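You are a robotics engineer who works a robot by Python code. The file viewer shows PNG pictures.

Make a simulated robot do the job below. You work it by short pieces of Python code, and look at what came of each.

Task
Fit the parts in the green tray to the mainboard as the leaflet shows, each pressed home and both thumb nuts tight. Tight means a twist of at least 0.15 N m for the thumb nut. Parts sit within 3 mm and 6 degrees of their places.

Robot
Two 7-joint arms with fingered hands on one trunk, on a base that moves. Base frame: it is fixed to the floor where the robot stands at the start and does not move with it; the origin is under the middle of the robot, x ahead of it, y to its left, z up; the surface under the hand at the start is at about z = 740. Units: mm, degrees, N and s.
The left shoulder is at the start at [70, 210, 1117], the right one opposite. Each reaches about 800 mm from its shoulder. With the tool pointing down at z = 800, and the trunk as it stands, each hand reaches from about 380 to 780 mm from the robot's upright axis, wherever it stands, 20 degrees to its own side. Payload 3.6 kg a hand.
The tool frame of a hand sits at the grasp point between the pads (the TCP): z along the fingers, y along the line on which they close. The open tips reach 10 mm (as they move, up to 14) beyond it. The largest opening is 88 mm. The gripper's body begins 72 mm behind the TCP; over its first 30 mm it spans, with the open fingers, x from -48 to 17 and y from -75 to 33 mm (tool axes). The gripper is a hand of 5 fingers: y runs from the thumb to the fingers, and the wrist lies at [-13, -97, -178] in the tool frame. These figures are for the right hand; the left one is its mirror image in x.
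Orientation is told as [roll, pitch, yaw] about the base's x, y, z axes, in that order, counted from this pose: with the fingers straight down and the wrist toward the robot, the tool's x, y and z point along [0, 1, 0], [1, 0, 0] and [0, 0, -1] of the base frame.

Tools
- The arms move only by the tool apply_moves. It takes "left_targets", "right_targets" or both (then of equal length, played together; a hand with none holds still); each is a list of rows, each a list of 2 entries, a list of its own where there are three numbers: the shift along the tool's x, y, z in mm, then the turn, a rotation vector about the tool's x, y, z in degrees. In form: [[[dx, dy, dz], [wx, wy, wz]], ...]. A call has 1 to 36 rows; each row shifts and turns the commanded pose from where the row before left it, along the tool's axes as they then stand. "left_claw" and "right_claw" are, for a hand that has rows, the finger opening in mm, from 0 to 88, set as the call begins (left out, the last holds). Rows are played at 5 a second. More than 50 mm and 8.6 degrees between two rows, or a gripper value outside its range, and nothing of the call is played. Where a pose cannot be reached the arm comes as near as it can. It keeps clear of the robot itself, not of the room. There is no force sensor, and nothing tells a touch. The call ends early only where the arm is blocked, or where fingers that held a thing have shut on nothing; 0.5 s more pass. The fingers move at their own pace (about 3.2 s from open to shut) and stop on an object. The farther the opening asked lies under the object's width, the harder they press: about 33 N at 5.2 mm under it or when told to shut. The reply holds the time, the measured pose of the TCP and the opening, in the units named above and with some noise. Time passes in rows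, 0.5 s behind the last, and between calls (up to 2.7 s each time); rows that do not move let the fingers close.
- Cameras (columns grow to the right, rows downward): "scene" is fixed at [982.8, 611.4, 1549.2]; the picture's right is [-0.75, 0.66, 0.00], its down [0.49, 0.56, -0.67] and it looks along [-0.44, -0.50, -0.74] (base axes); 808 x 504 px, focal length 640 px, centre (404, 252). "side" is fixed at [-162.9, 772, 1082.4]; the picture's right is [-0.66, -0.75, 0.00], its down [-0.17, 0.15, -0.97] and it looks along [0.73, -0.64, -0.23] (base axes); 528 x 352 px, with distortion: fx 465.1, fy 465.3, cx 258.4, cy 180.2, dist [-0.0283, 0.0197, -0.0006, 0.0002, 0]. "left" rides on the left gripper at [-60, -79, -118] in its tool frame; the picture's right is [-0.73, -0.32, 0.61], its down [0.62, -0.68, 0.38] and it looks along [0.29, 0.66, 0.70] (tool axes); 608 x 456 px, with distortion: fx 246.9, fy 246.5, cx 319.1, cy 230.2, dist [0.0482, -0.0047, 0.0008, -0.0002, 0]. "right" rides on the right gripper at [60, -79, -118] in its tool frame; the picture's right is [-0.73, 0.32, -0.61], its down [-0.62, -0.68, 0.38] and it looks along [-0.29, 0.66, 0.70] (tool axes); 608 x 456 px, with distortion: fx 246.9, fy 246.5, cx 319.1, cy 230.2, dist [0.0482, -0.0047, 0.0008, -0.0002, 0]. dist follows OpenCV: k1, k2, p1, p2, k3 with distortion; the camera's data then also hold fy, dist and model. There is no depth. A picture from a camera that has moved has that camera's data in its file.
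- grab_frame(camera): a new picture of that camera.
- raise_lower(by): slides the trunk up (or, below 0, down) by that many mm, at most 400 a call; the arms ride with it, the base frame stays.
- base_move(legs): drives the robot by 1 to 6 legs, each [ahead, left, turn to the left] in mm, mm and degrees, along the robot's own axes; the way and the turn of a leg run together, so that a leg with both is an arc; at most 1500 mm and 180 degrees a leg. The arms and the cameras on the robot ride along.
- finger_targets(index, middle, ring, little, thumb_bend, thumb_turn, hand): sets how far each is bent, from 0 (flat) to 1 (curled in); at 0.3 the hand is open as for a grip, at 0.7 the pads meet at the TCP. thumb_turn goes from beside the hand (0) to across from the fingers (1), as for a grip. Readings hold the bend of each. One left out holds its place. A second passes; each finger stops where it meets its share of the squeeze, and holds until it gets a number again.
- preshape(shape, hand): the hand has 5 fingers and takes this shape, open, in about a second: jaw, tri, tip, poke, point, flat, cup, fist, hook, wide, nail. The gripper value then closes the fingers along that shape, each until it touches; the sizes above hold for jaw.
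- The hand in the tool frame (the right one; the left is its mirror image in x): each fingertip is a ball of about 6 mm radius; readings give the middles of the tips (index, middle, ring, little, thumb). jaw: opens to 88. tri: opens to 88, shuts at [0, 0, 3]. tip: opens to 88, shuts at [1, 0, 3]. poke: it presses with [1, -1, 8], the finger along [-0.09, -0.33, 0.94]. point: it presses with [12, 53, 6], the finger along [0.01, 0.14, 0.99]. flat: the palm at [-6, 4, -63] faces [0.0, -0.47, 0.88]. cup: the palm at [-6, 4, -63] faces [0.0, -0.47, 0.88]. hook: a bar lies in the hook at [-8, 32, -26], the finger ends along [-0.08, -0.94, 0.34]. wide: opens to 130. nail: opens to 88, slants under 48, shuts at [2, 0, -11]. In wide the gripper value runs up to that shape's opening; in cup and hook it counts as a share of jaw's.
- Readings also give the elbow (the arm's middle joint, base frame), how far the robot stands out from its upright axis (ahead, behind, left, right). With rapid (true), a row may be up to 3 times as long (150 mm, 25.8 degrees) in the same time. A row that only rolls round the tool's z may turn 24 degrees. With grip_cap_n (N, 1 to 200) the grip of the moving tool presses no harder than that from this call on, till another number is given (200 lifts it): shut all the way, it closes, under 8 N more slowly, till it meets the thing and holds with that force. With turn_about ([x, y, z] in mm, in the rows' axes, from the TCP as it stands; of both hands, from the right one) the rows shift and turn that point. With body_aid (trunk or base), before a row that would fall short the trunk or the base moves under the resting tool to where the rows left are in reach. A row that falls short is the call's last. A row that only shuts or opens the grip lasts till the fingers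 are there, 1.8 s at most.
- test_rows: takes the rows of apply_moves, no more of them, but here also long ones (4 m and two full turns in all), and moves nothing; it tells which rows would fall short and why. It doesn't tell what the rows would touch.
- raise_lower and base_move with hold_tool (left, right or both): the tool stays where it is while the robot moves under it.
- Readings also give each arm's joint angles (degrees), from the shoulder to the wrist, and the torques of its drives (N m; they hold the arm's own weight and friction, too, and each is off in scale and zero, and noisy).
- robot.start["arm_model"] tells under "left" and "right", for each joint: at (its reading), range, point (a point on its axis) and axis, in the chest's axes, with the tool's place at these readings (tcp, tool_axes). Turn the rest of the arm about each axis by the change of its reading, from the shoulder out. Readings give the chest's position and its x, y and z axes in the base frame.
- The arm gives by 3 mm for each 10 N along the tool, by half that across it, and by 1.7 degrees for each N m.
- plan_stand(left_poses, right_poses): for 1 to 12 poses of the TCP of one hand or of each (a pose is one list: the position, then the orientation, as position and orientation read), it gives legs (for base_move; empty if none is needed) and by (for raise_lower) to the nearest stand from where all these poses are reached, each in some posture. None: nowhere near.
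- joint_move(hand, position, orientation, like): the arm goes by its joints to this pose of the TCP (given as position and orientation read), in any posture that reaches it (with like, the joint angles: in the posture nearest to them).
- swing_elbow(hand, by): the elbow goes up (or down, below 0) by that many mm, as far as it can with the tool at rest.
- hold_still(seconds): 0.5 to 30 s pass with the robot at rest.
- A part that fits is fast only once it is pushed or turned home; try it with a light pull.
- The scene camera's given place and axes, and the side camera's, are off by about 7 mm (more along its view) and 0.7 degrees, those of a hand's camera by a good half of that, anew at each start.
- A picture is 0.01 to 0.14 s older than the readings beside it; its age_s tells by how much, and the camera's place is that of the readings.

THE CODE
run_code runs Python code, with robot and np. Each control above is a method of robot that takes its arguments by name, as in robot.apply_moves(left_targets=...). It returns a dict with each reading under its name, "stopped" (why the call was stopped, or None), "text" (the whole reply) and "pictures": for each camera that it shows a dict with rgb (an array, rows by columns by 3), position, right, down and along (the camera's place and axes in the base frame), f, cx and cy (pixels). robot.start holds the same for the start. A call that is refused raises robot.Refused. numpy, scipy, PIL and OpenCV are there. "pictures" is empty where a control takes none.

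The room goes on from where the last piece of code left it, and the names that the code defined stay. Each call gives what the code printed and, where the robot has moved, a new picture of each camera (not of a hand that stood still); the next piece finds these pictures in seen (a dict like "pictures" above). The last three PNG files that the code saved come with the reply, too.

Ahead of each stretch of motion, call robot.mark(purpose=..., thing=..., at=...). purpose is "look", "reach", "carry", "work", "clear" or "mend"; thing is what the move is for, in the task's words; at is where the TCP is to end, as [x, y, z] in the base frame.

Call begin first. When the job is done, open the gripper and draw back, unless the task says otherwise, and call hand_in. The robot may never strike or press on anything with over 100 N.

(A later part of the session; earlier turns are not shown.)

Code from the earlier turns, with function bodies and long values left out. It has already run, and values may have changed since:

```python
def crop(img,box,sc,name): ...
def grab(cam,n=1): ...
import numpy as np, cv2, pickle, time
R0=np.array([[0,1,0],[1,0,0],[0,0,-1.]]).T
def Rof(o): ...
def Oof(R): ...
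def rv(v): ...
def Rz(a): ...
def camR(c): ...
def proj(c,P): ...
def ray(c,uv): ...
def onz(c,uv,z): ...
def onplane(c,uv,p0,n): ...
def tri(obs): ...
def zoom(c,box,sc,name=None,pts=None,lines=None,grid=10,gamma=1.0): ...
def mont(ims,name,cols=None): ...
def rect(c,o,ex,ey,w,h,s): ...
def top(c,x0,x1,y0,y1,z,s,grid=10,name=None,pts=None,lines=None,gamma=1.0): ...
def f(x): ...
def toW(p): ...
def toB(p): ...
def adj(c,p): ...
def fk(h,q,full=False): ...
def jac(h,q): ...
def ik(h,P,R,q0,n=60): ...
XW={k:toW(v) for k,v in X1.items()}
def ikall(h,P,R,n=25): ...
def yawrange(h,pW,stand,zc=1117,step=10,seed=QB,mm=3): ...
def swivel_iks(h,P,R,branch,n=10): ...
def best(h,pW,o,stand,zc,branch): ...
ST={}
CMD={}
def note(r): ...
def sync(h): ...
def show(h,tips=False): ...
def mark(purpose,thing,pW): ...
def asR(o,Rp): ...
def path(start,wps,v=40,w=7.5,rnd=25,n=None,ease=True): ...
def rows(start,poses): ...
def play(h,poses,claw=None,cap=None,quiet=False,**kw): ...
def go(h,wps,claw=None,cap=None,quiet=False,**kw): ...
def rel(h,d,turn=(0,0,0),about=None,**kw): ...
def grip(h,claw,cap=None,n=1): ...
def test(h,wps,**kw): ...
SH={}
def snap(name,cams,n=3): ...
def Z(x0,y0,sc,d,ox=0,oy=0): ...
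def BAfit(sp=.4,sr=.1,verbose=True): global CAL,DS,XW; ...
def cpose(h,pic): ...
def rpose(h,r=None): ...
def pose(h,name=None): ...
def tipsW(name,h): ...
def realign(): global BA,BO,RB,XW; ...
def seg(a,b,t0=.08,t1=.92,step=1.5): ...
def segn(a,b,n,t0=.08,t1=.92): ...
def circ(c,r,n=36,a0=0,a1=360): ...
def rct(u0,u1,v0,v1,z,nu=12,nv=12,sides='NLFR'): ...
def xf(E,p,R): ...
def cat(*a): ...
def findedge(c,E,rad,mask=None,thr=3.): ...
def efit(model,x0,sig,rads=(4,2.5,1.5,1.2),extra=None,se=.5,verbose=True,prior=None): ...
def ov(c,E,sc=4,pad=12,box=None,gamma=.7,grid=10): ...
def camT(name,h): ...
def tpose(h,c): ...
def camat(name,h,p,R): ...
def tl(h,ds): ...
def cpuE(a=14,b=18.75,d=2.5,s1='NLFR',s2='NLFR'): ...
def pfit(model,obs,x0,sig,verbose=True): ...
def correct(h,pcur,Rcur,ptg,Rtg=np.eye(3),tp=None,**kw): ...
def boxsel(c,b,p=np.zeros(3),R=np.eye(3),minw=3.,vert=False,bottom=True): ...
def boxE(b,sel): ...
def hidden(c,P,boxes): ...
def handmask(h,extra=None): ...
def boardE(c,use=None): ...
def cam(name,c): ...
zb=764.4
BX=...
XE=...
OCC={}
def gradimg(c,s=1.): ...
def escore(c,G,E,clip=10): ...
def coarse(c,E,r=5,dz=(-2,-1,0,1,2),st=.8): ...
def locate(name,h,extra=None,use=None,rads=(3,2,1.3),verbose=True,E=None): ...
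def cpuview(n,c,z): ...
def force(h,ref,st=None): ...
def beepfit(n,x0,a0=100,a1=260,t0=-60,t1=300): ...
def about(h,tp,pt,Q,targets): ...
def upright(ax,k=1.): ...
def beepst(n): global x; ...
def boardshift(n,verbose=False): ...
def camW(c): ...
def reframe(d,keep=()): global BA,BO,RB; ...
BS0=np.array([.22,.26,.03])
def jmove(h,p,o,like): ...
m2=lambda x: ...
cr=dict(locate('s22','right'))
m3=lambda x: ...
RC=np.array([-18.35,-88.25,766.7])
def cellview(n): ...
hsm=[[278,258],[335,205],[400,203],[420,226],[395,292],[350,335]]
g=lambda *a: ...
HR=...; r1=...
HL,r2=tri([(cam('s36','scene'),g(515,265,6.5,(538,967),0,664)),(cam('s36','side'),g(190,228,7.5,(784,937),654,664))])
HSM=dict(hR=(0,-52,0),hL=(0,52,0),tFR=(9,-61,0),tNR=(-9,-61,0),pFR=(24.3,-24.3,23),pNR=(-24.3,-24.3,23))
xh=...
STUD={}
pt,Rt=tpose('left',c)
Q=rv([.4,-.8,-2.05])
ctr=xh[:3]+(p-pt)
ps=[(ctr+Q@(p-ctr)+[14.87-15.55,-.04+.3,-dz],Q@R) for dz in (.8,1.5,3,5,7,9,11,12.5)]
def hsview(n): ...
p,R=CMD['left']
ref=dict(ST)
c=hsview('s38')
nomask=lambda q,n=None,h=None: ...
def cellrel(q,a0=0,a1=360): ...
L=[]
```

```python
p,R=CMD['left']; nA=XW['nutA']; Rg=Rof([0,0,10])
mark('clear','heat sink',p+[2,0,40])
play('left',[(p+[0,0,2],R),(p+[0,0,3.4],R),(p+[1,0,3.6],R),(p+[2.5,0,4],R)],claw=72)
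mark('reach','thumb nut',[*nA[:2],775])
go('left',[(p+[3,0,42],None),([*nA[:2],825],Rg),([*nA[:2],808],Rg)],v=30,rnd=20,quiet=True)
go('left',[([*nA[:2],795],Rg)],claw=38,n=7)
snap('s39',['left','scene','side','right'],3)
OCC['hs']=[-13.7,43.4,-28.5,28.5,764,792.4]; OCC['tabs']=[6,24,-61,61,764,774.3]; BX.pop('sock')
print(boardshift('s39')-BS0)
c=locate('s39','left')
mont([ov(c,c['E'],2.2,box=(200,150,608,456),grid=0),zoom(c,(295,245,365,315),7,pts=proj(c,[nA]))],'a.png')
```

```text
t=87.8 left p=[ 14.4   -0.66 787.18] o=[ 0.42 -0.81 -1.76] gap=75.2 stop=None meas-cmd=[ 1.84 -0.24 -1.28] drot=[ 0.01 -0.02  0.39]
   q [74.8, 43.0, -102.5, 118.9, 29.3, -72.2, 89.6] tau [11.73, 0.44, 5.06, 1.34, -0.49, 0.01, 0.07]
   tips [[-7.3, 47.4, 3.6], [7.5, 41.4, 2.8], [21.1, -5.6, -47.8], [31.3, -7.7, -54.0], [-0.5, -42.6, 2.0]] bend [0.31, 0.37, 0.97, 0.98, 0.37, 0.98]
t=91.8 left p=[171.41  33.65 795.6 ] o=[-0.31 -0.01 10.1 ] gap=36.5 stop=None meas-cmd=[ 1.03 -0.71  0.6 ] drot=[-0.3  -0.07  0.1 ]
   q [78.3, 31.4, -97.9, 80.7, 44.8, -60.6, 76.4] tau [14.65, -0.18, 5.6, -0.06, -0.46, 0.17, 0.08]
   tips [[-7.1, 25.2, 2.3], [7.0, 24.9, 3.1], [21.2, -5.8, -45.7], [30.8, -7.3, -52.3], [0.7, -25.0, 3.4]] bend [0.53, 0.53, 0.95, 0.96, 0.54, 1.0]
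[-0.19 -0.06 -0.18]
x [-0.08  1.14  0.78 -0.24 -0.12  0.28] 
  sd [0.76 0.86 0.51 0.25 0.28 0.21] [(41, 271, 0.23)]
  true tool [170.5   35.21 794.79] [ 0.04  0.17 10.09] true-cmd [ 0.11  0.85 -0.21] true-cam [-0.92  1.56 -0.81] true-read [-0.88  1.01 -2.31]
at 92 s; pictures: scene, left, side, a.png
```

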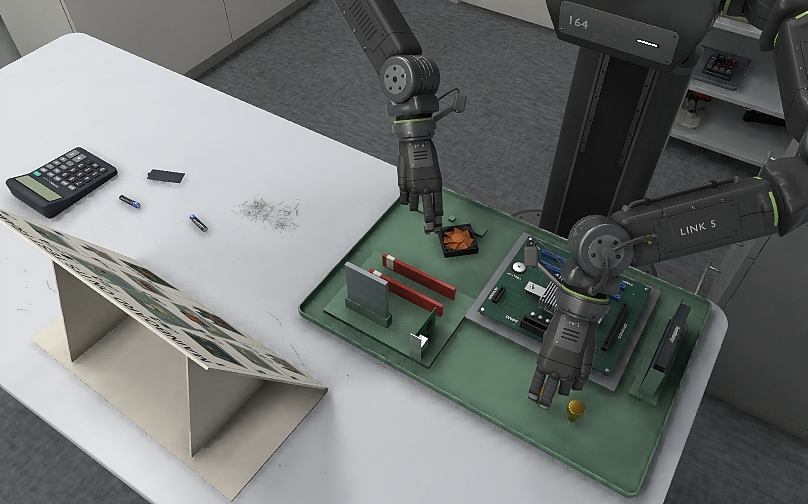

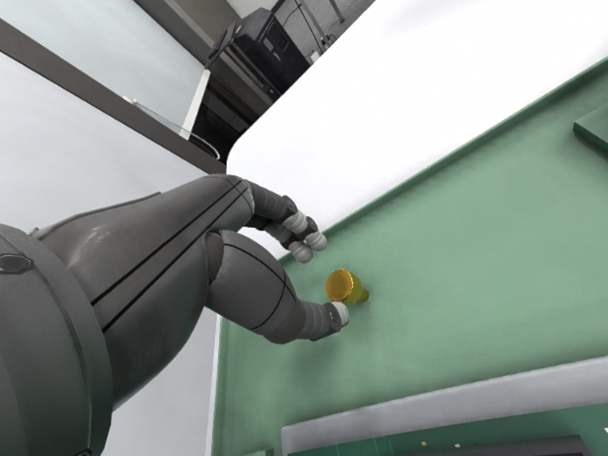

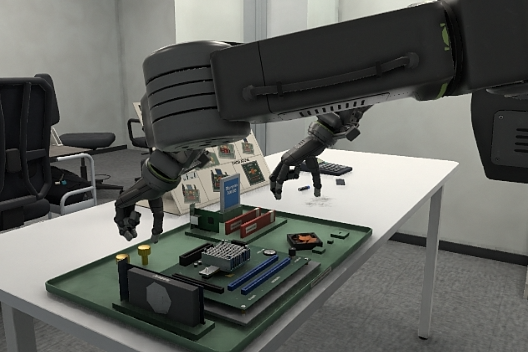

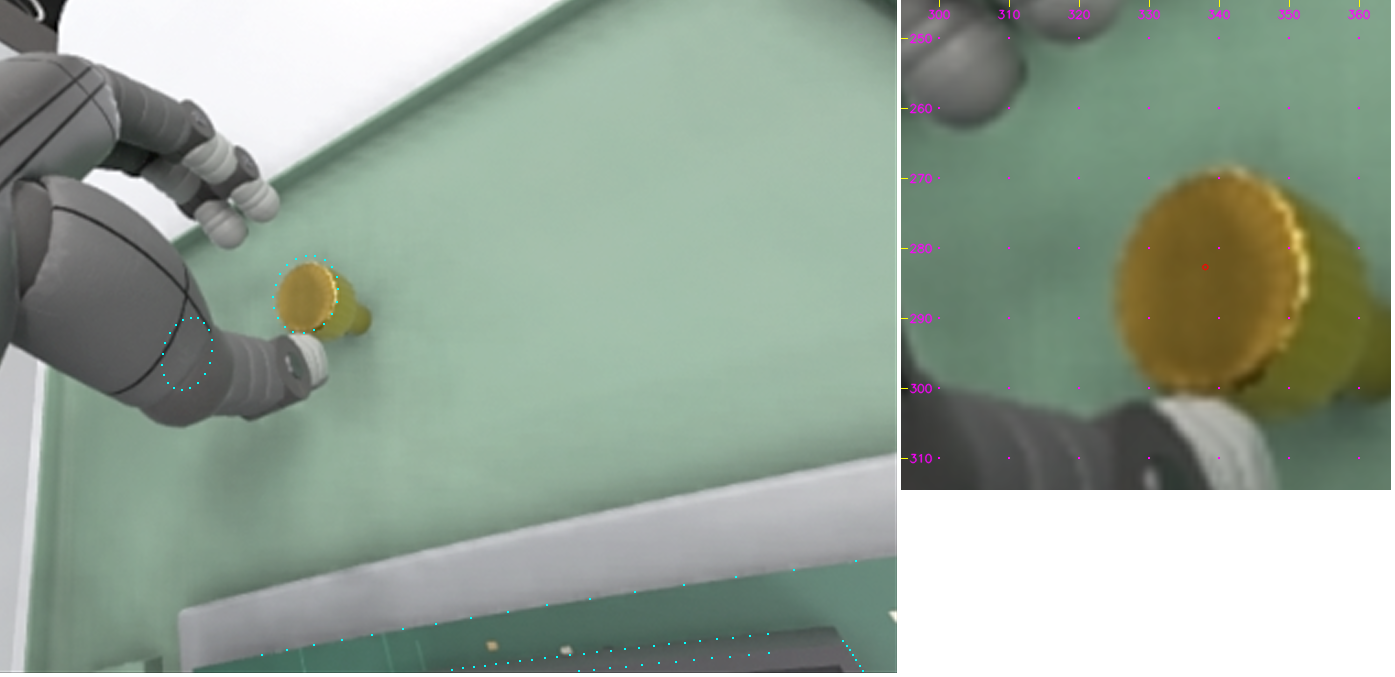

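```python
lib10=r'''
def cylE(c,p,R,r,z0,z1,top=True,bot=True,sides=(0,1),n=16,t=(.1,.9)):
    o=(c['position']-p)@R; a=np.degrees(np.arctan2(o[1],o[0])); h=np.degrees(np.arccos(min(r/np.hypot(o[0],o[1]),.99))); E=[]
    if top: E.append(circ([0,0,z1],r,n,a+h,a+360-h))
    if bot: E.append(circ([0,0,z0],r,n,a-h+5,a+h))
    for s in sides:
        b=np.radians(a+(h if s else -h)); q=[r*np.cos(b),r*np.sin(b)]; E.append(segn([*q,z0],[*q,z1],5,*t))
    return xf(np.concatenate(E),p,R)
def nutE(c,p,R,g=None):
    g=NUT if g is None else g
    return cat(cylE(c,p,R,g[0],-g[1],-.4),cylE(c,p,R,g[2],-g[3],-g[1],top=False,n=10,t=(.02,.3)))
def nomask(q,n=None,h=None): return {**{k:w for k,w in q.items() if k not in('mask','feat')},**({'rgb':SH[n][h]['rgb']} if n else {})}
def gold(c):
    q=nomask(c); im=q['rgb'].astype(np.float32); q['feat']=np.dstack([im*.6,np.clip((im[...,0]-im[...,2])/(im.sum(-1)+30)*900,0,200)]); return q
'''
open('lib10.py','w').write(lib10); exec(lib10)
cs=[gold(cam(*n)) for n in (('s23','left'),('s32','left'),('s9','right'),('s8','right'),('s22','right'),('s22','scene'),('s22','side'))]
m=lambda x:[(q,cat(nutE(q,np.array([x[0],x[1],x[4]]),np.eye(3),x[5:]),nutE(q,np.array([x[2],x[3],x[4]]),np.eye(3),x[5:]))) for q in cs]
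x=efit(m,[*XW['nutA'][:2],*XW['nutB'][:2],776.5,11,12,4.7,32],[1,1,1,1,1,1,2,1,2],rads=(3,2,1.5,1.2)); NUT=x[5:]; nA=x[[0,1,4]]; nB=x[[2,3,4]]
L=[ov(*m(x)[i],4) for i in (0,1,2)]
ct=gold(camT('s39','left')); m=lambda x:[(ct,nutE(ct,x[:3],np.eye(3)))]
x=efit(m,[0,0,nA[2]-794.6],[2,2,.4]); L.append(ov(*m(x)[0],6)); mont(L,'a.png')
XE.pop('nutA'); XE.pop('nutB')
```

```text
x [170.12  35.15 170.31  85.23 777.62  10.67  12.62   4.76  33.11] 
  sd [0.06 0.06 0.07 0.06 0.09 0.05 0.15 0.05 0.15] [(122, 124, 0.33), (117, 124, 0.25), (124, 124, 0.31), (124, 124, 0.33), (123, 124, 0.27), (123, 124, 0.21), (109, 124, 0.2)]
x [ -1.89  -0.56 -17.26] 
  sd [0.22 0.17 0.36] [(61, 62, 0.23)]
at 92 s; pictures: a.png
```

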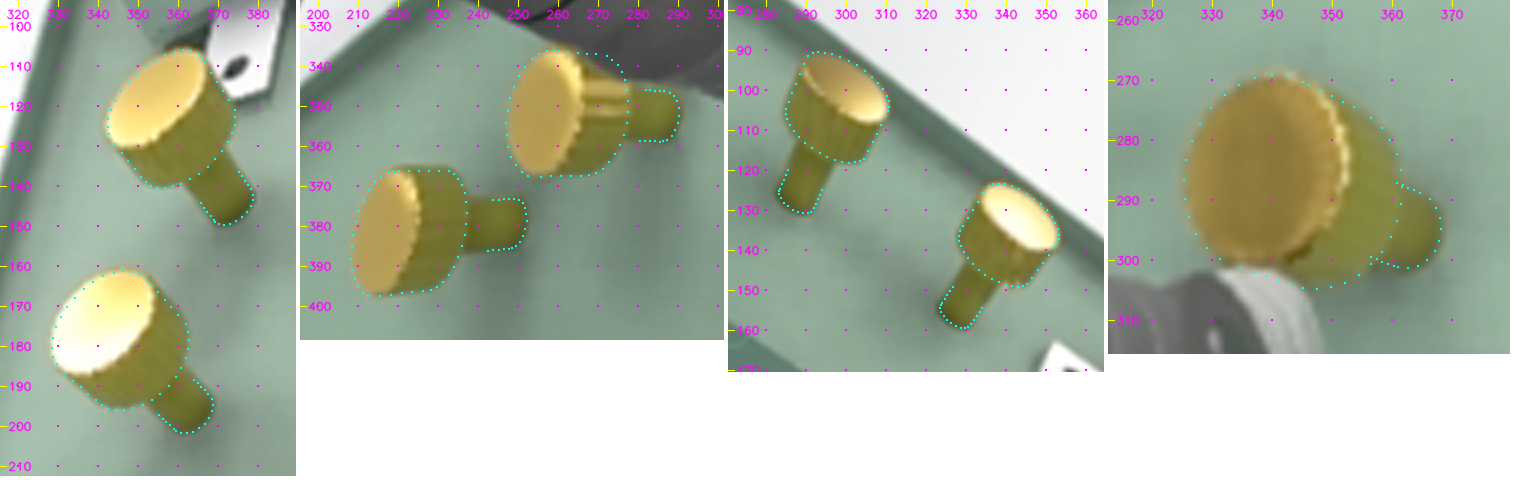

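```python
def nutT(n,x0=(0.8,0,2.5,0,0),sig=(2,2,.5,6,6)):
    ct=gold(camT(n,'left')); im=ct['rgb'].astype(float)
    m=lambda x:[(ct,cat(nutE(ct,x[:3],rv([x[3],x[4],0])),xf(circ([0,0,-.5],NUT[0]-.2,12,170,300),x[:3],rv([x[3],x[4],0]))))]
    x=efit(m,x0,sig); return x,ov(*m(x)[0],6)
play('left',tl('left',[[-.4,-1.6,4],[-.25,-1.1,7],[0,0,6],[0,0,2.8]]))
snap('s40',['left'],2); x,o1=nutT('s40',sig=(2,2,.7,.01,.01))
L=[o1]
if abs(x[0]-.8)<1.6 and abs(x[1])<1.6:
    grip('left',0,14); snap('s41',['left'],2); x,o=nutT('s41',x); L.append(o)
    mark('carry','thumb nut',[14.9,-52.2,808])
    play('left',tl('left',[[0,0,-4],[0,0,-9],[0,0,-14],[0,0,-14]])); show('left',True)
    snap('s42',['left','side'],2); x,o=nutT('s42',x); L+=[o,zoom(cam('s42','side'),(115,195,175,265),5)]
mont(L,'a.png')
```

```text
t=93.0 left p=[169.81  33.91 775.1 ] o=[-0.24 -0.04 10.03] gap=36.5 stop=None meas-cmd=[ 1.97  0.66 -0.1 ] drot=[-0.23 -0.08  0.03]
   q [76.0, 30.6, -98.1, 79.1, 42.7, -59.0, 77.5] tau [14.88, -0.2, 5.34, 0.03, -0.45, 0.15, 0.08]
x [0.9  0.49 2.91 0.   0.  ] 
  sd [0.3  0.23 0.44 0.01 0.01] [(73, 74, 0.23)]
t=94.8 left p=[169.83  33.93 774.93] o=[-0.23 -0.05 10.03] gap=15.2 stop=None meas-cmd=[ 1.99  0.69 -0.27] drot=[-0.22 -0.09  0.03]
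   q [76.0, 30.6, -98.1, 79.1, 42.6, -59.0, 77.6] tau [15.49, 0.17, 5.53, 0.33, -0.4, 0.1, 0.03]
   tips [[-7.6, 13.2, 2.6], [7.7, 13.3, 3.4], [21.6, -6.6, -51.3], [30.2, -6.7, -56.0], [-0.5, -14.4, 2.1]] bend [0.64, 0.64, 0.98, 1.0, 0.63, 1.0]
x [ 0.27  0.15  3.08  1.12 -0.71] 
  sd [0.35 0.25 0.43 0.4  0.47] [(58, 74, 0.25)]
t=96.2 left p=[169.64  34.11 815.28] o=[-0.29  0.02 10.13] gap=14.7 stop=None meas-cmd=[ 1.8   0.86 -0.92] drot=[-0.28 -0.03  0.13]
   q [80.2, 32.5, -97.4, 83.0, 46.2, -62.5, 76.0] tau [15.7, -0.18, 5.45, -0.17, -0.36, 0.18, 0.01]
t=96.2 left p=[169.64  34.11 815.28] o=[-0.29  0.02 10.13] gap=14.7 stop=None meas-cmd=[ 1.8   0.86 -0.92] drot=[-0.28 -0.03  0.13]
   q [80.2, 32.5, -97.4, 83.0, 46.2, -62.5, 76.0] tau [15.7, -0.18, 5.45, -0.17, -0.36, 0.18, 0.01]
   tips [[-6.6, 13.1, 2.5], [7.7, 13.3, 3.4], [20.2, -6.0, -53.7], [31.0, -6.2, -58.1], [-0.5, -14.4, 2.1]] bend [0.63, 0.64, 1.0, 1.0, 0.63, 1.0]
x [ 0.1  -0.06  3.26  2.11 -0.62] 
  sd [0.34 0.24 0.42 0.37 0.46] [(58, 74, 0.24)]
at 96 s; pictures: scene, left, side, a.png
```

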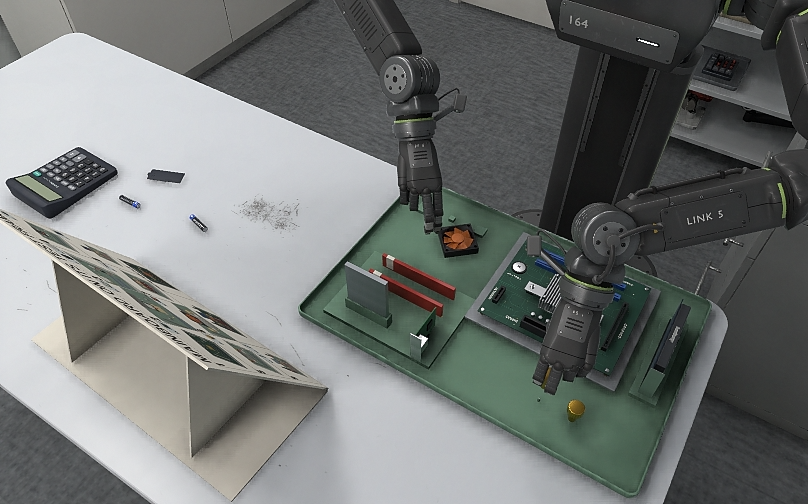

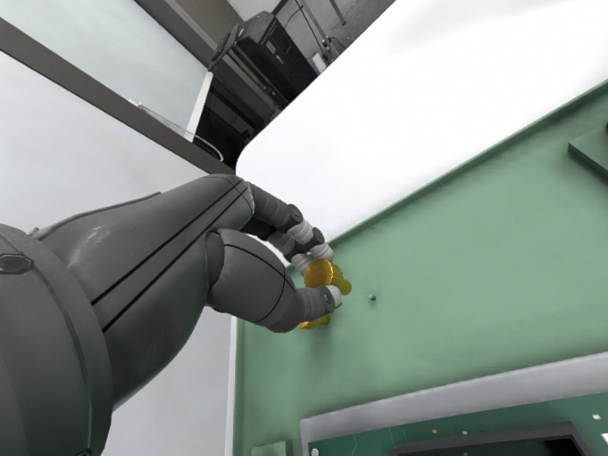

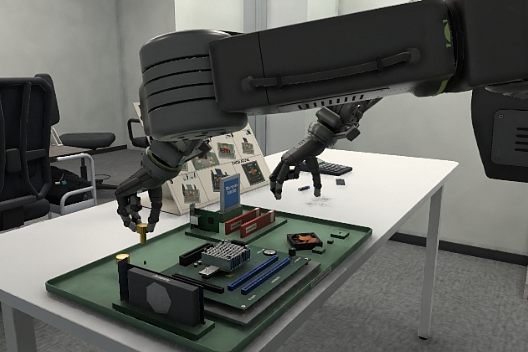

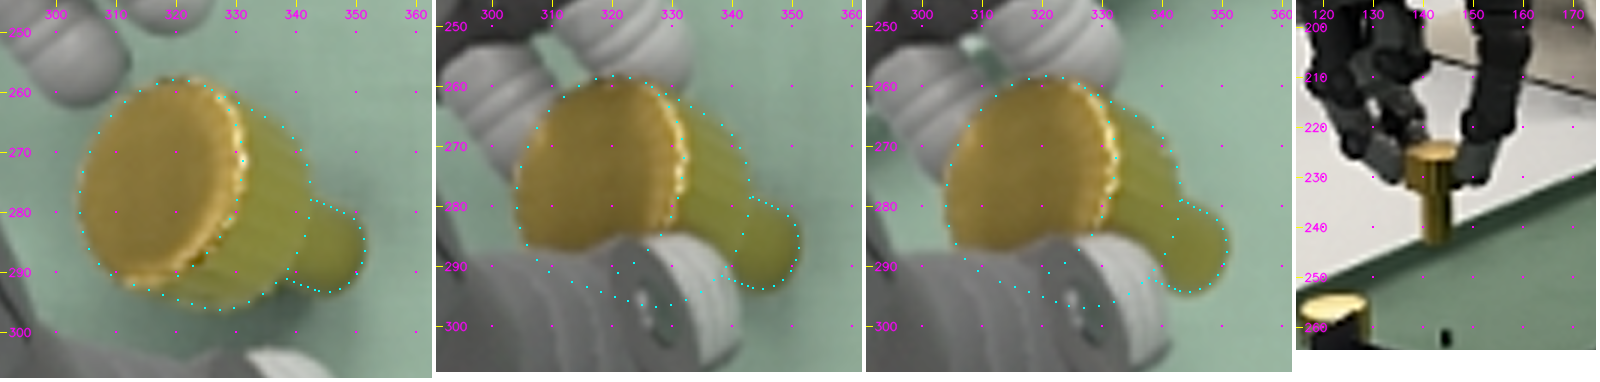

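```python
SR=np.array([14.9,-52.2,0]); SL=np.array([14.86,52.12,0])
Rg=Rof([0,0,10])@R0.T@rv([-1.8,.5,0])@R0
go('left',[([150,20,836],None),([45,-50,836],Rg),(SR+[-1,-1,828],Rg),(SR+[-1,-1,817],Rg)],v=25,rnd=14)
def nutW(n,x0,cams_=('left','right','scene','side'),sig=(3,3,3,6,6),stud=SR):
    snap(n,['left','scene','side','right'],3)
    c=locate(n,'left',[[[300,255],[335,255],[355,285],[345,300],[300,295]]]); cr['rgb']=SH[n]['right']['rgb']
    C=dict(left=gold(c),right=gold(cr),scene=gold(cam(n,'scene')),side=gold(cam(n,'side')))
    for k,q in C.items():
        im=q['rgb'].astype(float); g=((im[...,0]-im[...,2])/(im.sum(-1)+30)>.12).astype(np.uint8); q['mask']=cv2.dilate(g,np.ones((7,7) if k=='left' else (3,3),np.uint8))==0
    p,R=tpose('left',c); Q=R@R0.T
    x0=np.array([*(p+Q@x0[:3]),*(np.degrees(np.cross([0,0,1],Q@rv([x0[3],x0[4],0])@[0,0,1]))[:2])])
    m=lambda x,ks=cams_:[(C[k],nutE(C[k],x[:3],rv([x[3],x[4],0]))) for k in ks]
    x=efit(m,x0,sig); Rn=rv([x[3],x[4],0]); bot=x[:3]-Rn@[0,0,NUT[3]-.3]
    xt=np.array([*((x[:3]-p)@Q),*np.degrees(np.cross([0,0,1],Q.T@Rn[:,2]))[:2]])
    print('nut top',x[:3],'bottom',bot,'in tool',xt,'tips',[ST['left_fingertips'][i] for i in (0,1,4)])
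    S_=circ(stud+[0,0,779],2.5,8)
    mont([ov(q,cat(E,S_),sc,pad=pd) for (q,E),sc,pd in zip(m(x,list(C)),(5,5,8,8),(16,12,8,8))],'a.png')
    return x,bot,xt,(p,R)
xn,bot,xt,tp=nutW('s43',x,('left','right'))
```

```text
t=98.6 left p=[ 14.21 -53.17 814.99] o=[-1.92  0.5  10.13] gap=14.8 stop=None meas-cmd=[ 0.31  0.03 -2.01] drot=[-0.11 -0.02  0.14]
   q [94.7, 26.3, -118.7, 116.0, 43.8, -74.4, 115.7] tau [13.52, -0.62, 4.94, 0.14, -0.4, -0.11, 0.09]
x [ 0.07  1.87 -0.55  0.46 -0.41 -0.35] 
  sd [0.33 0.33 0.13 0.09 0.09 0.04] [(250, 496, 0.3)]
  true tool [ 13.66 -52.31 815.47] [-2.01 -0.19 10.28] true-cmd [-0.24  0.89 -1.53] true-cam [-0.54  0.87  0.48] true-read [-1.09  1.48 -1.03]
x [ 12.56 -53.57 820.81   0.18  -1.68] 
  sd [0.24 0.25 0.25 0.5  0.49] [(49, 62, 0.31), (47, 62, 0.33)]
nut top [ 12.56 -53.57 820.81] bottom [ 13.52 -53.47 788.02] in tool [-1.3  -1.24  5.3   1.89 -1.49] tips [[-6.6, 13.1, 2.5], [6.7, 13.2, 3.2], [-0.5, -14.4, 2.1]]
at 99 s; pictures: scene, left, side, a.png
```

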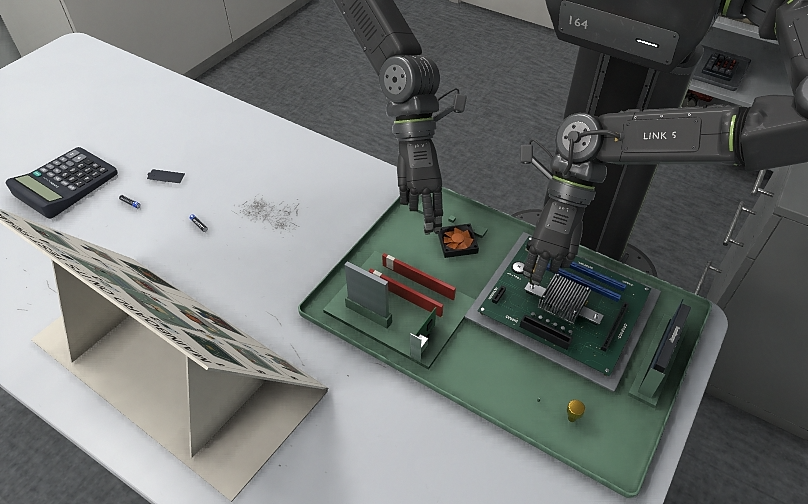

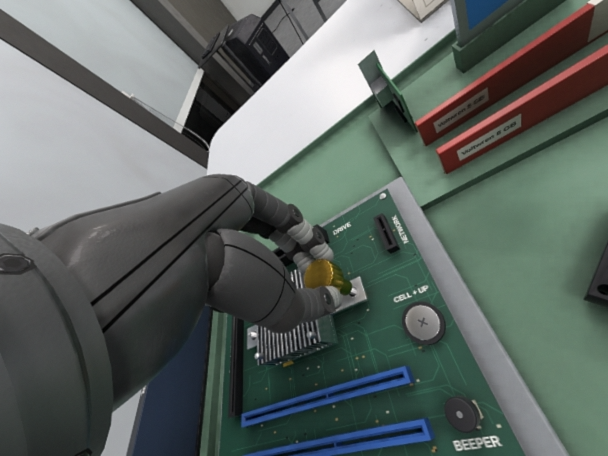

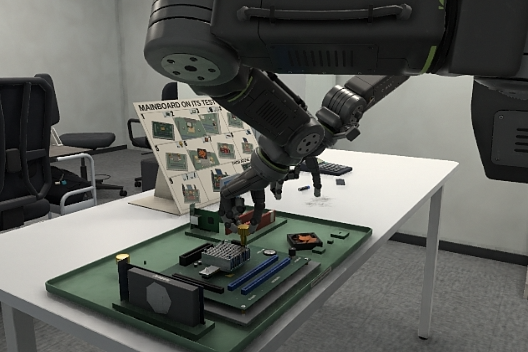

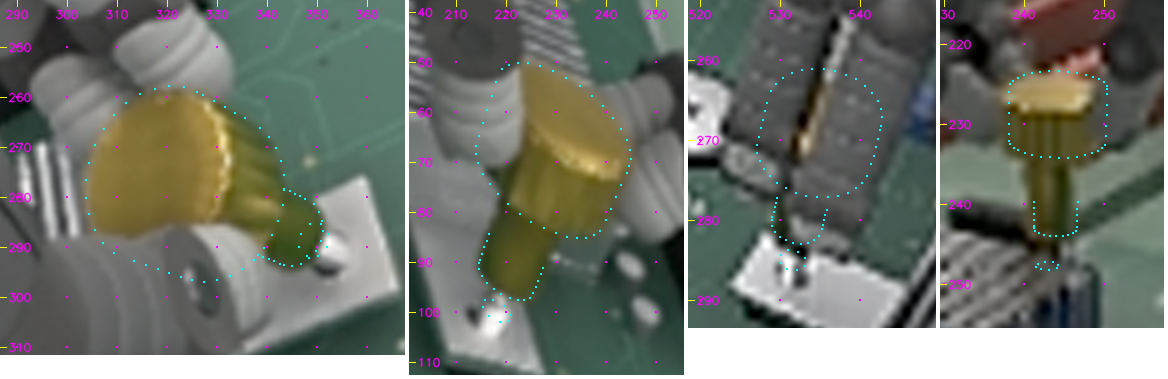

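```python
XE.pop('fanholes',None)
xn,bot,xt,tp=nutW('s43',x,('left','right','side'),sig=(3,3,.4,6,6))
c=cam('s43','left')
def turnposes(h,axis,ang,dz=0,w=8.4,ease=True):
    p,R=CMD[h]; n=int(np.ceil(abs(ang)/w+(1.2 if ease else 0))); wt=np.ones(n)
    if ease and n>3: wt[[0,-1]]=.4
    f=np.cumsum(wt)/wt.sum(); a=np.array([axis[0],axis[1],p[2]])
    return [(a+Rz(ang*t)@(p-a)+[0,0,dz*t],Rz(ang*t)@R) for t in f]
print(robot.test_rows(left_targets=rows(CMD['left'],turnposes('left',CMD['left'][0],-160,w=8,ease=False)))['text'])
mont([ov(c,c['E'],2.6,box=(215,170,530,456),grid=0)],'b.png')
```

```text
x [ 0.44  1.78 -0.31  0.4  -0.46 -0.25] 
  sd [0.36 0.35 0.13 0.09 0.09 0.05] [(254, 476, 0.27)]
  true tool [ 13.7  -52.35 815.17] [-1.89 -0.14 10.26] true-cmd [-0.2   0.85 -1.83] true-cam [-0.51  0.83  0.18] true-read [-1.06  1.44 -1.33]
x [ 13.54 -52.41 818.84  -0.66  -0.65] 
  sd [0.18 0.21 0.19 0.51 0.44] [(48, 62, 0.28), (34, 62, 0.45), (51, 62, 0.42)]
nut top [ 13.54 -52.41 818.84] bottom [ 13.91 -52.79 786.04] in tool [-0.16 -0.15  3.67  1.12 -0.38] tips [[-6.6, 13.1, 2.5], [6.7, 13.2, 3.2], [-0.5, -14.4, 2.1]]
every row is in reach
left fingertips at the last pose, as now bent (base frame): [[421.0, 276.0, 815.0], [432.0, 266.0, 814.0], [454.0, 268.0, 872.0], [462.0, 262.0, 876.0], [445.0, 291.0, 816.0]]
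at 99 s; pictures: scene, side, a.png, b.png
```

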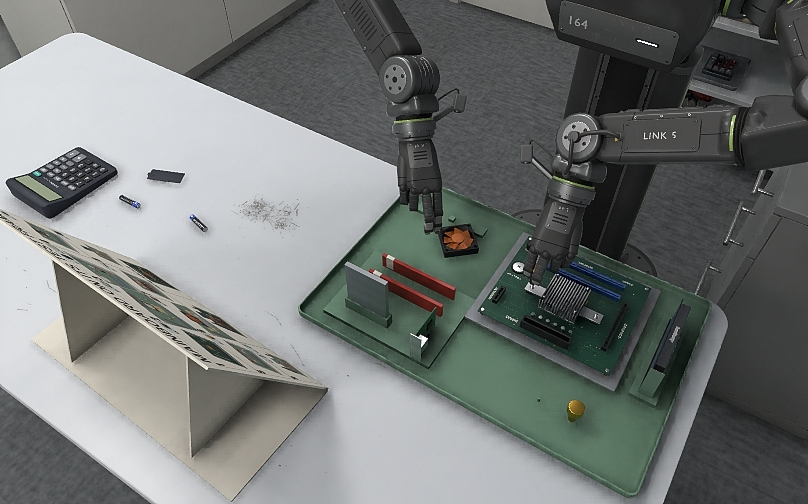

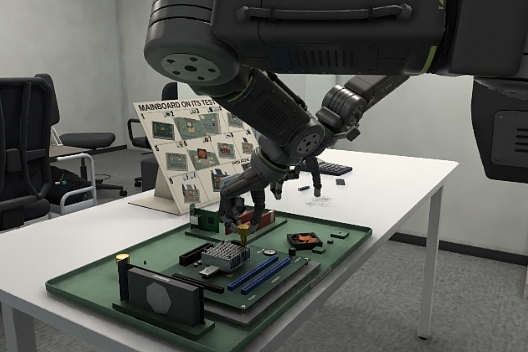

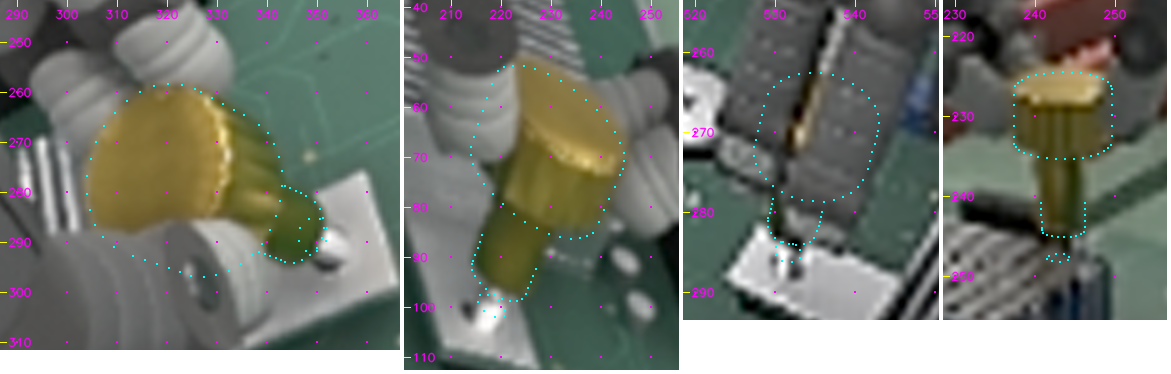

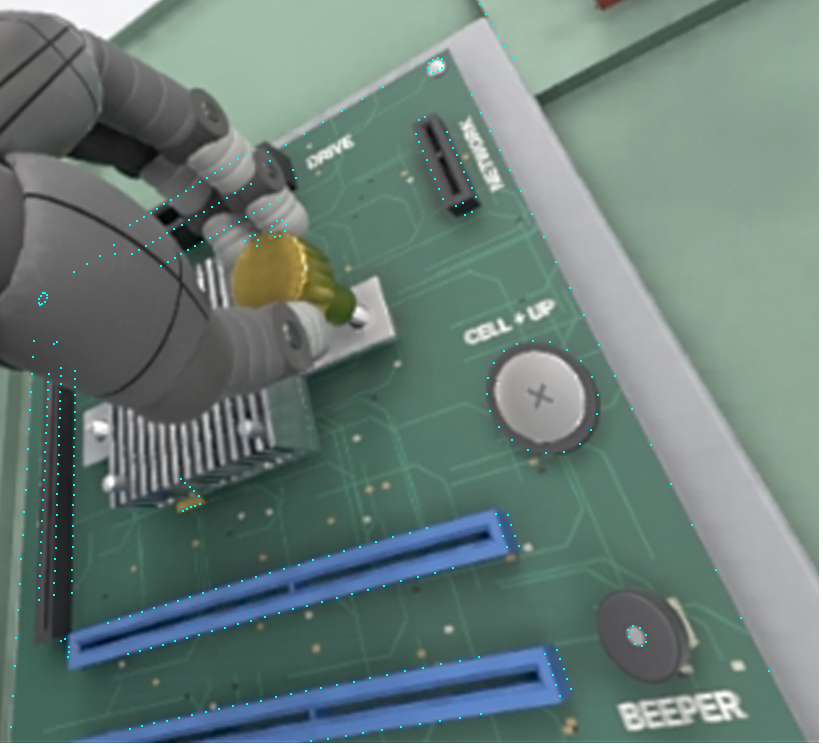

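```python
p,R=CMD['left']; ref=dict(ST); R=rv([.3,.5,0])@R
play('left',[(p+[1.35,.3,-dz],R) for dz in (1.5,3,4.5,6,7.5,9)]); print(force('left',ref))
xn,bot,xt,tp=nutW('s44',xt,('left','right','side'),sig=(3,3,.5,6,6))
```

```text
t=100.2 left p=[ 14.54 -53.64 807.46] o=[-1.41  0.81 10.26] gap=14.7 stop=None meas-cmd=[-0.71 -0.74 -0.54] drot=[ 0.03 -0.13  0.27]
   q [96.0, 24.3, -122.0, 114.6, 44.3, -72.1, 117.5] tau [13.32, 0.39, 5.26, -0.83, -0.71, -0.19, 0.03]
[-2.48 -0.27  0.73 -0.   -0.04  0.08]
x [ 0.37  1.98  1.01  0.43 -0.43 -0.11] 
  sd [0.33 0.33 0.12 0.09 0.09 0.04] [(249, 477, 0.25)]
  true tool [ 14.73 -52.2  806.7 ] [-1.33  0.2  10.25] true-cmd [-0.52  0.7  -1.3 ] true-cam [ 0.19  1.44 -0.77] true-read [-1.23  1.74 -2.4 ]
x [ 14.97 -51.56 810.94  -2.35   1.13] 
  sd [0.2  0.21 0.18 0.55 0.5 ] [(47, 62, 0.55), (49, 62, 0.36), (41, 62, 0.24)]
nut top [ 14.97 -51.56 810.94] bottom [ 14.33 -52.9  778.16] in tool [ 0.34  0.49  4.25 -0.78  1.33] tips [[-6.6, 13.1, 2.5], [6.7, 13.2, 3.2], [-0.5, -14.4, 2.1]]
at 100 s; pictures: scene, left, side, a.png
```

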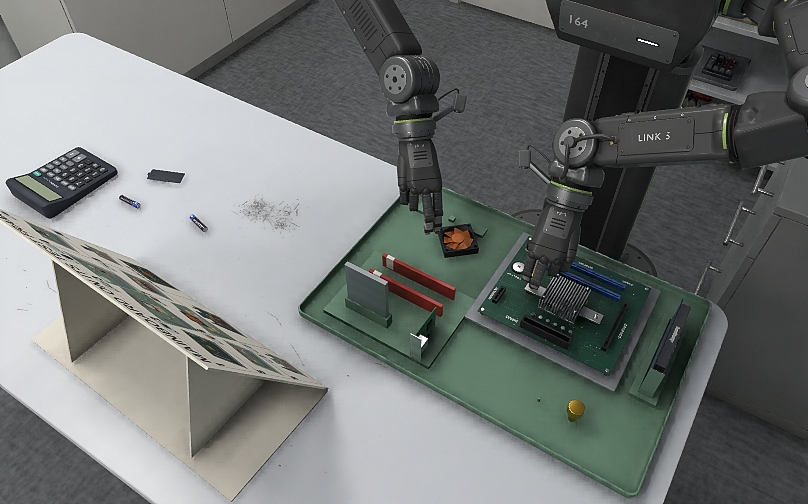

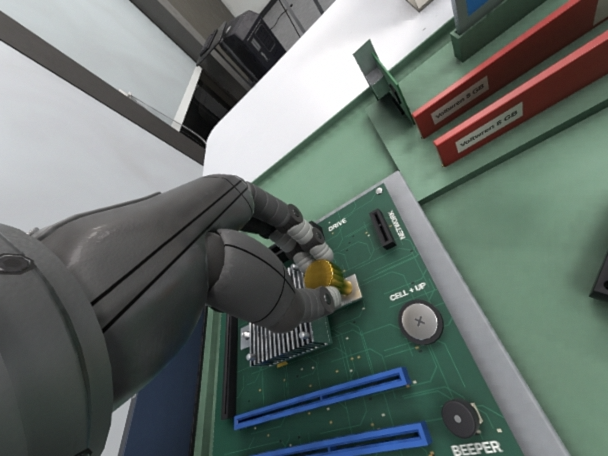

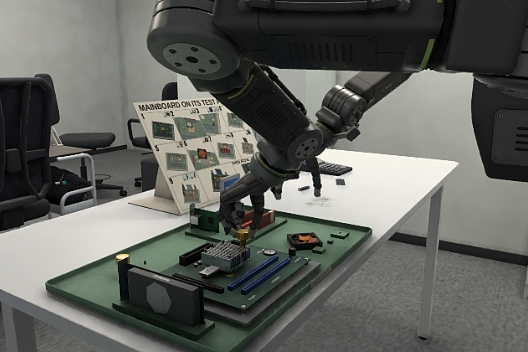

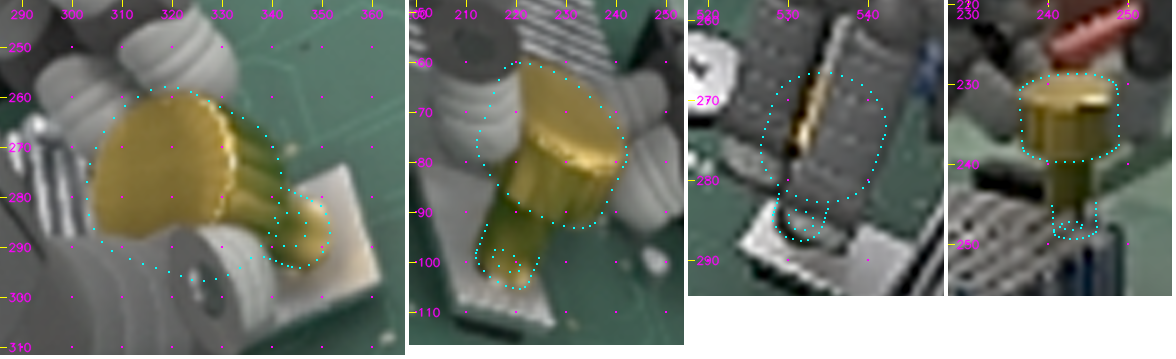

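```python
p,R=CMD['left']; ref=dict(ST)
play('left',[(p+[0,0,-dz],R) for dz in (1.2,2.4,3.4)]); print(force('left',ref))
xn,bot,xt,tp=nutW('s45',np.array([0,0,3.7,1.2,-.3]),('left','right','side'),sig=(3,3,.7,6,6))
```

```text
t=101.0 left p=[ 14.95 -54.05 807.42] o=[-1.53  0.76 10.12] gap=15.3 stop=None meas-cmd=[-0.3  -1.15  2.82] drot=[-0.08 -0.2   0.13]
   q [95.8, 24.3, -122.0, 114.4, 44.1, -72.0, 117.5] tau [10.8, -0.24, 3.7, 0.03, -0.22, 0.08, 0.09]
[ 0.9   0.72  5.11  0.03  0.06 -0.08]
x [ 0.71  2.23  1.52  0.33 -0.54 -0.18] 
  sd [0.35 0.35 0.12 0.09 0.1  0.04] [(248, 477, 0.28)]
  true tool [ 15.   -52.24 806.07] [-1.37  0.13 10.26] true-cmd [-0.25  0.66  1.47] true-cam [ 0.05  1.8  -1.34] true-read [ 0.01  0.78 -1.43]
x [ 14.38 -52.18 811.01  -1.17  -1.08] 
  sd [0.21 0.2  0.16 0.64 0.55] [(45, 62, 0.57), (48, 62, 0.29), (42, 62, 0.17)]
nut top [ 14.38 -52.18 811.01] bottom [ 15.   -52.85 778.21] in tool [-0.61  0.06  4.93  0.03 -0.98] tips [[-7.5, 12.0, 3.0], [6.7, 13.2, 3.2], [-0.5, -14.4, 2.1]]
at 101 s; pictures: scene, side, a.png
```

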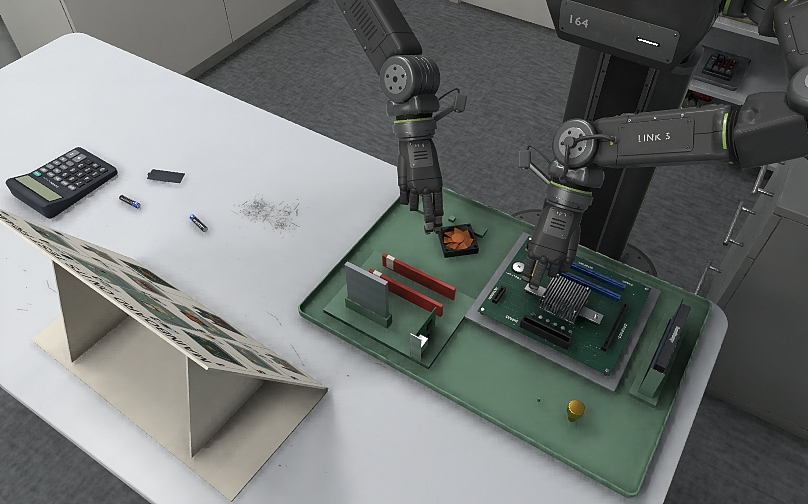

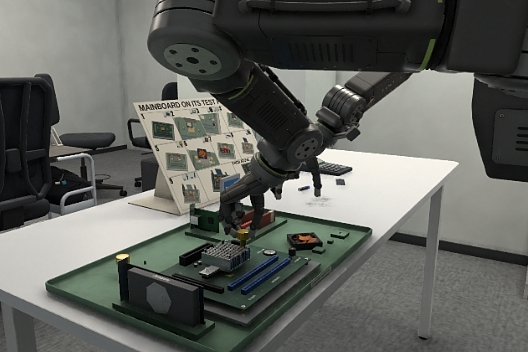

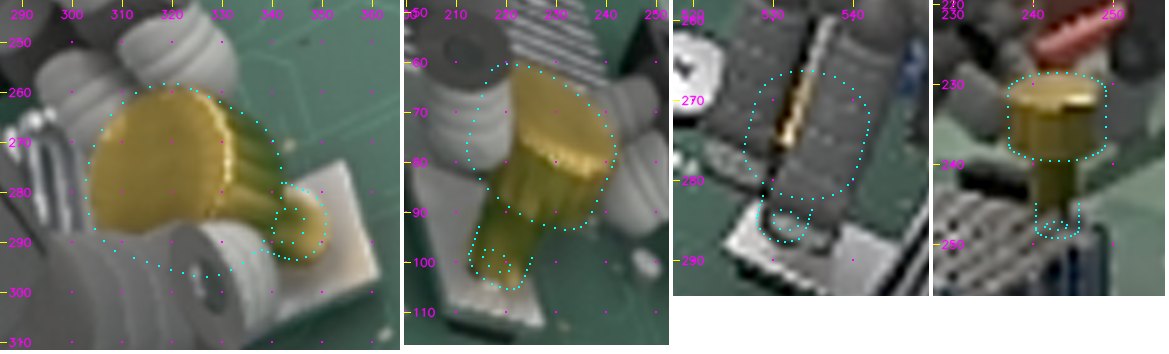

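```python
mark('work','thumb nut',CMD['left'][0])
def nutZ(n,stud,z0,fit=True):
    snap(n,['left','scene','side','right'],3)
    c=locate(n,'left',[[[300,255],[335,255],[355,285],[345,300],[300,295]]],verbose=False); cr['rgb']=SH[n]['right']['rgb']
    p,R=tpose('left',c); print('tool',p,Oof(R),'true-cmd',p-CMD['left'][0],'tips',[ST['left_fingertips'][i] for i in (0,1,4)],'chest',ST['chest position'])
    C=dict(left=gold(c),right=gold(cr),scene=gold(cam(n,'scene')),side=gold(cam(n,'side'))); L=[];zs={}
    for (k,q),sc,pd in zip(C.items(),(5,5,8,8),(16,12,8,8)):
        im=q['rgb'].astype(float); g=((im[...,0]-im[...,2])/(im.sum(-1)+30)>.12).astype(np.uint8); q['mask']=cv2.dilate(g,np.ones((3,3),np.uint8))==0
        z=efit(lambda x:[(q,cylE(q,stud+[0,0,x[0]],np.eye(3),NUT[0],-NUT[1],-.4,sides=(),n=24))],[z0],[3],rads=(2,1.5,1.2),verbose=False)[0]; zs[k]=round(float(z),2)
        uv=proj(q,stud+[0,0,790])
        if 0<uv[1]<q['rgb'].shape[0]: L.append(ov(q,nutE(q,stud+[0,0,z],np.eye(3)),sc,pad=pd))
    print('nut top z',zs); mont(L,'a.png'); return p,R
play('left',turnposes('left',CMD['left'][0],-75,-.3))
tp=nutZ('s46',SR,810.5)
```

```text
t=103.7 left p=[ 16.38 -53.85 808.  ] o=[ -1.44   0.54 -64.7 ] gap=15.3 stop=None meas-cmd=[ 1.13 -0.95  3.7 ] drot=[-0.37 -0.15  0.3 ]
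   q [103.2, 32.6, -132.7, 104.4, 92.4, -16.6, 3.4] tau [11.54, -0.65, 3.44, -1.54, -0.15, 0.26, -0.08]
tool [ 15.75 -53.09 806.16] [ -1.73   0.48 -64.54] true-cmd [ 0.5  -0.19  1.86] tips [[-7.5, 12.0, 3.0], [7.2, 11.6, 2.5], [-2.1, -14.7, 2.0]] chest [-10.0, 85.2, 1116.3]
nut top z {'left': 810.63, 'right': 810.75, 'scene': 811.68, 'side': 810.57}
at 104 s; pictures: scene, left, side, a.png
```

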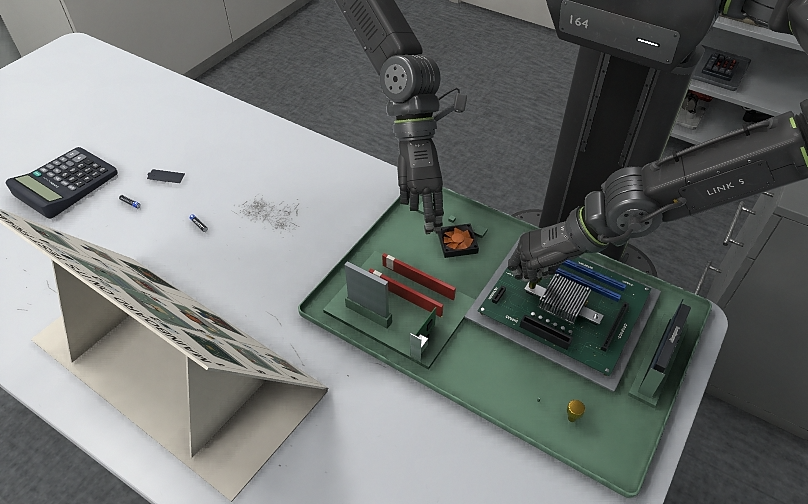

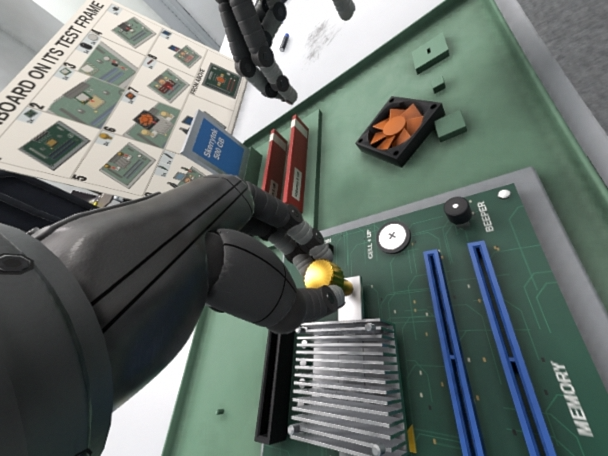

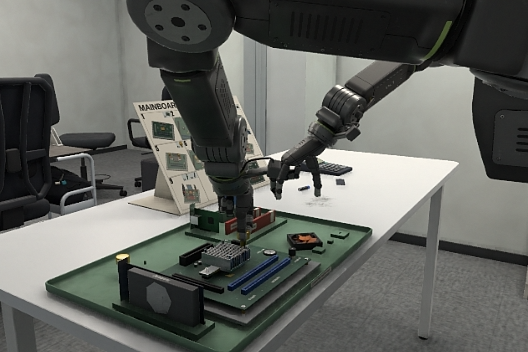

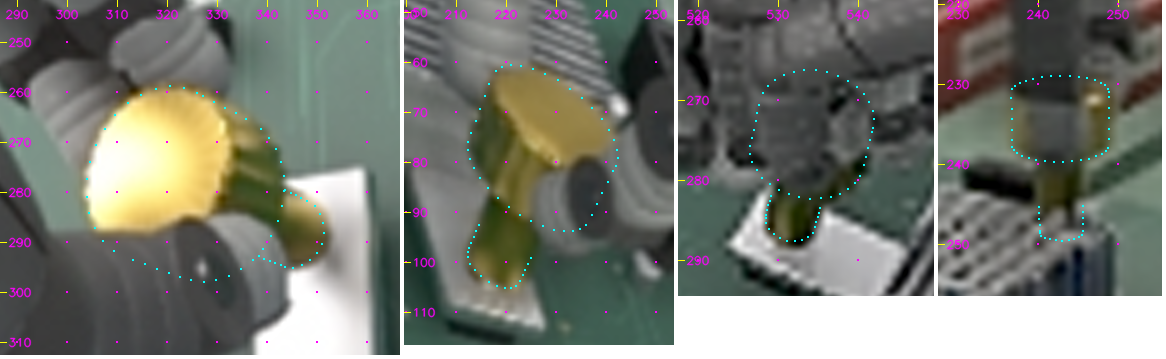

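```python
play('left',turnposes('left',CMD['left'][0]+[-.3,.3,0],-85,-.3))
tp=nutZ('s47',SR,810.2)
```

```text
t=106.5 left p=[ 16.03 -52.77 806.48] o=[  -0.86    0.76 -149.61] gap=15.1 stop=None meas-cmd=[1.36 0.15 2.48] drot=[-0.57 -0.12  0.38]
   q [87.5, 18.3, -112.0, 67.5, 132.7, -79.1, -111.1] tau [14.33, -1.23, 3.81, -0.62, 0.2, 0.22, -0.07]
tool [ 14.11 -52.38 805.74] [  -1.42    0.31 -149.6 ] true-cmd [-0.57  0.54  1.74] tips [[-7.5, 12.0, 3.0], [7.4, 12.1, 2.6], [-0.6, -14.1, 1.3]] chest [-8.6, 87.2, 1117.6]
nut top z {'left': 809.8, 'right': 810.75, 'scene': 812.37, 'side': 810.82}
at 107 s; pictures: scene, left, side, a.png
```

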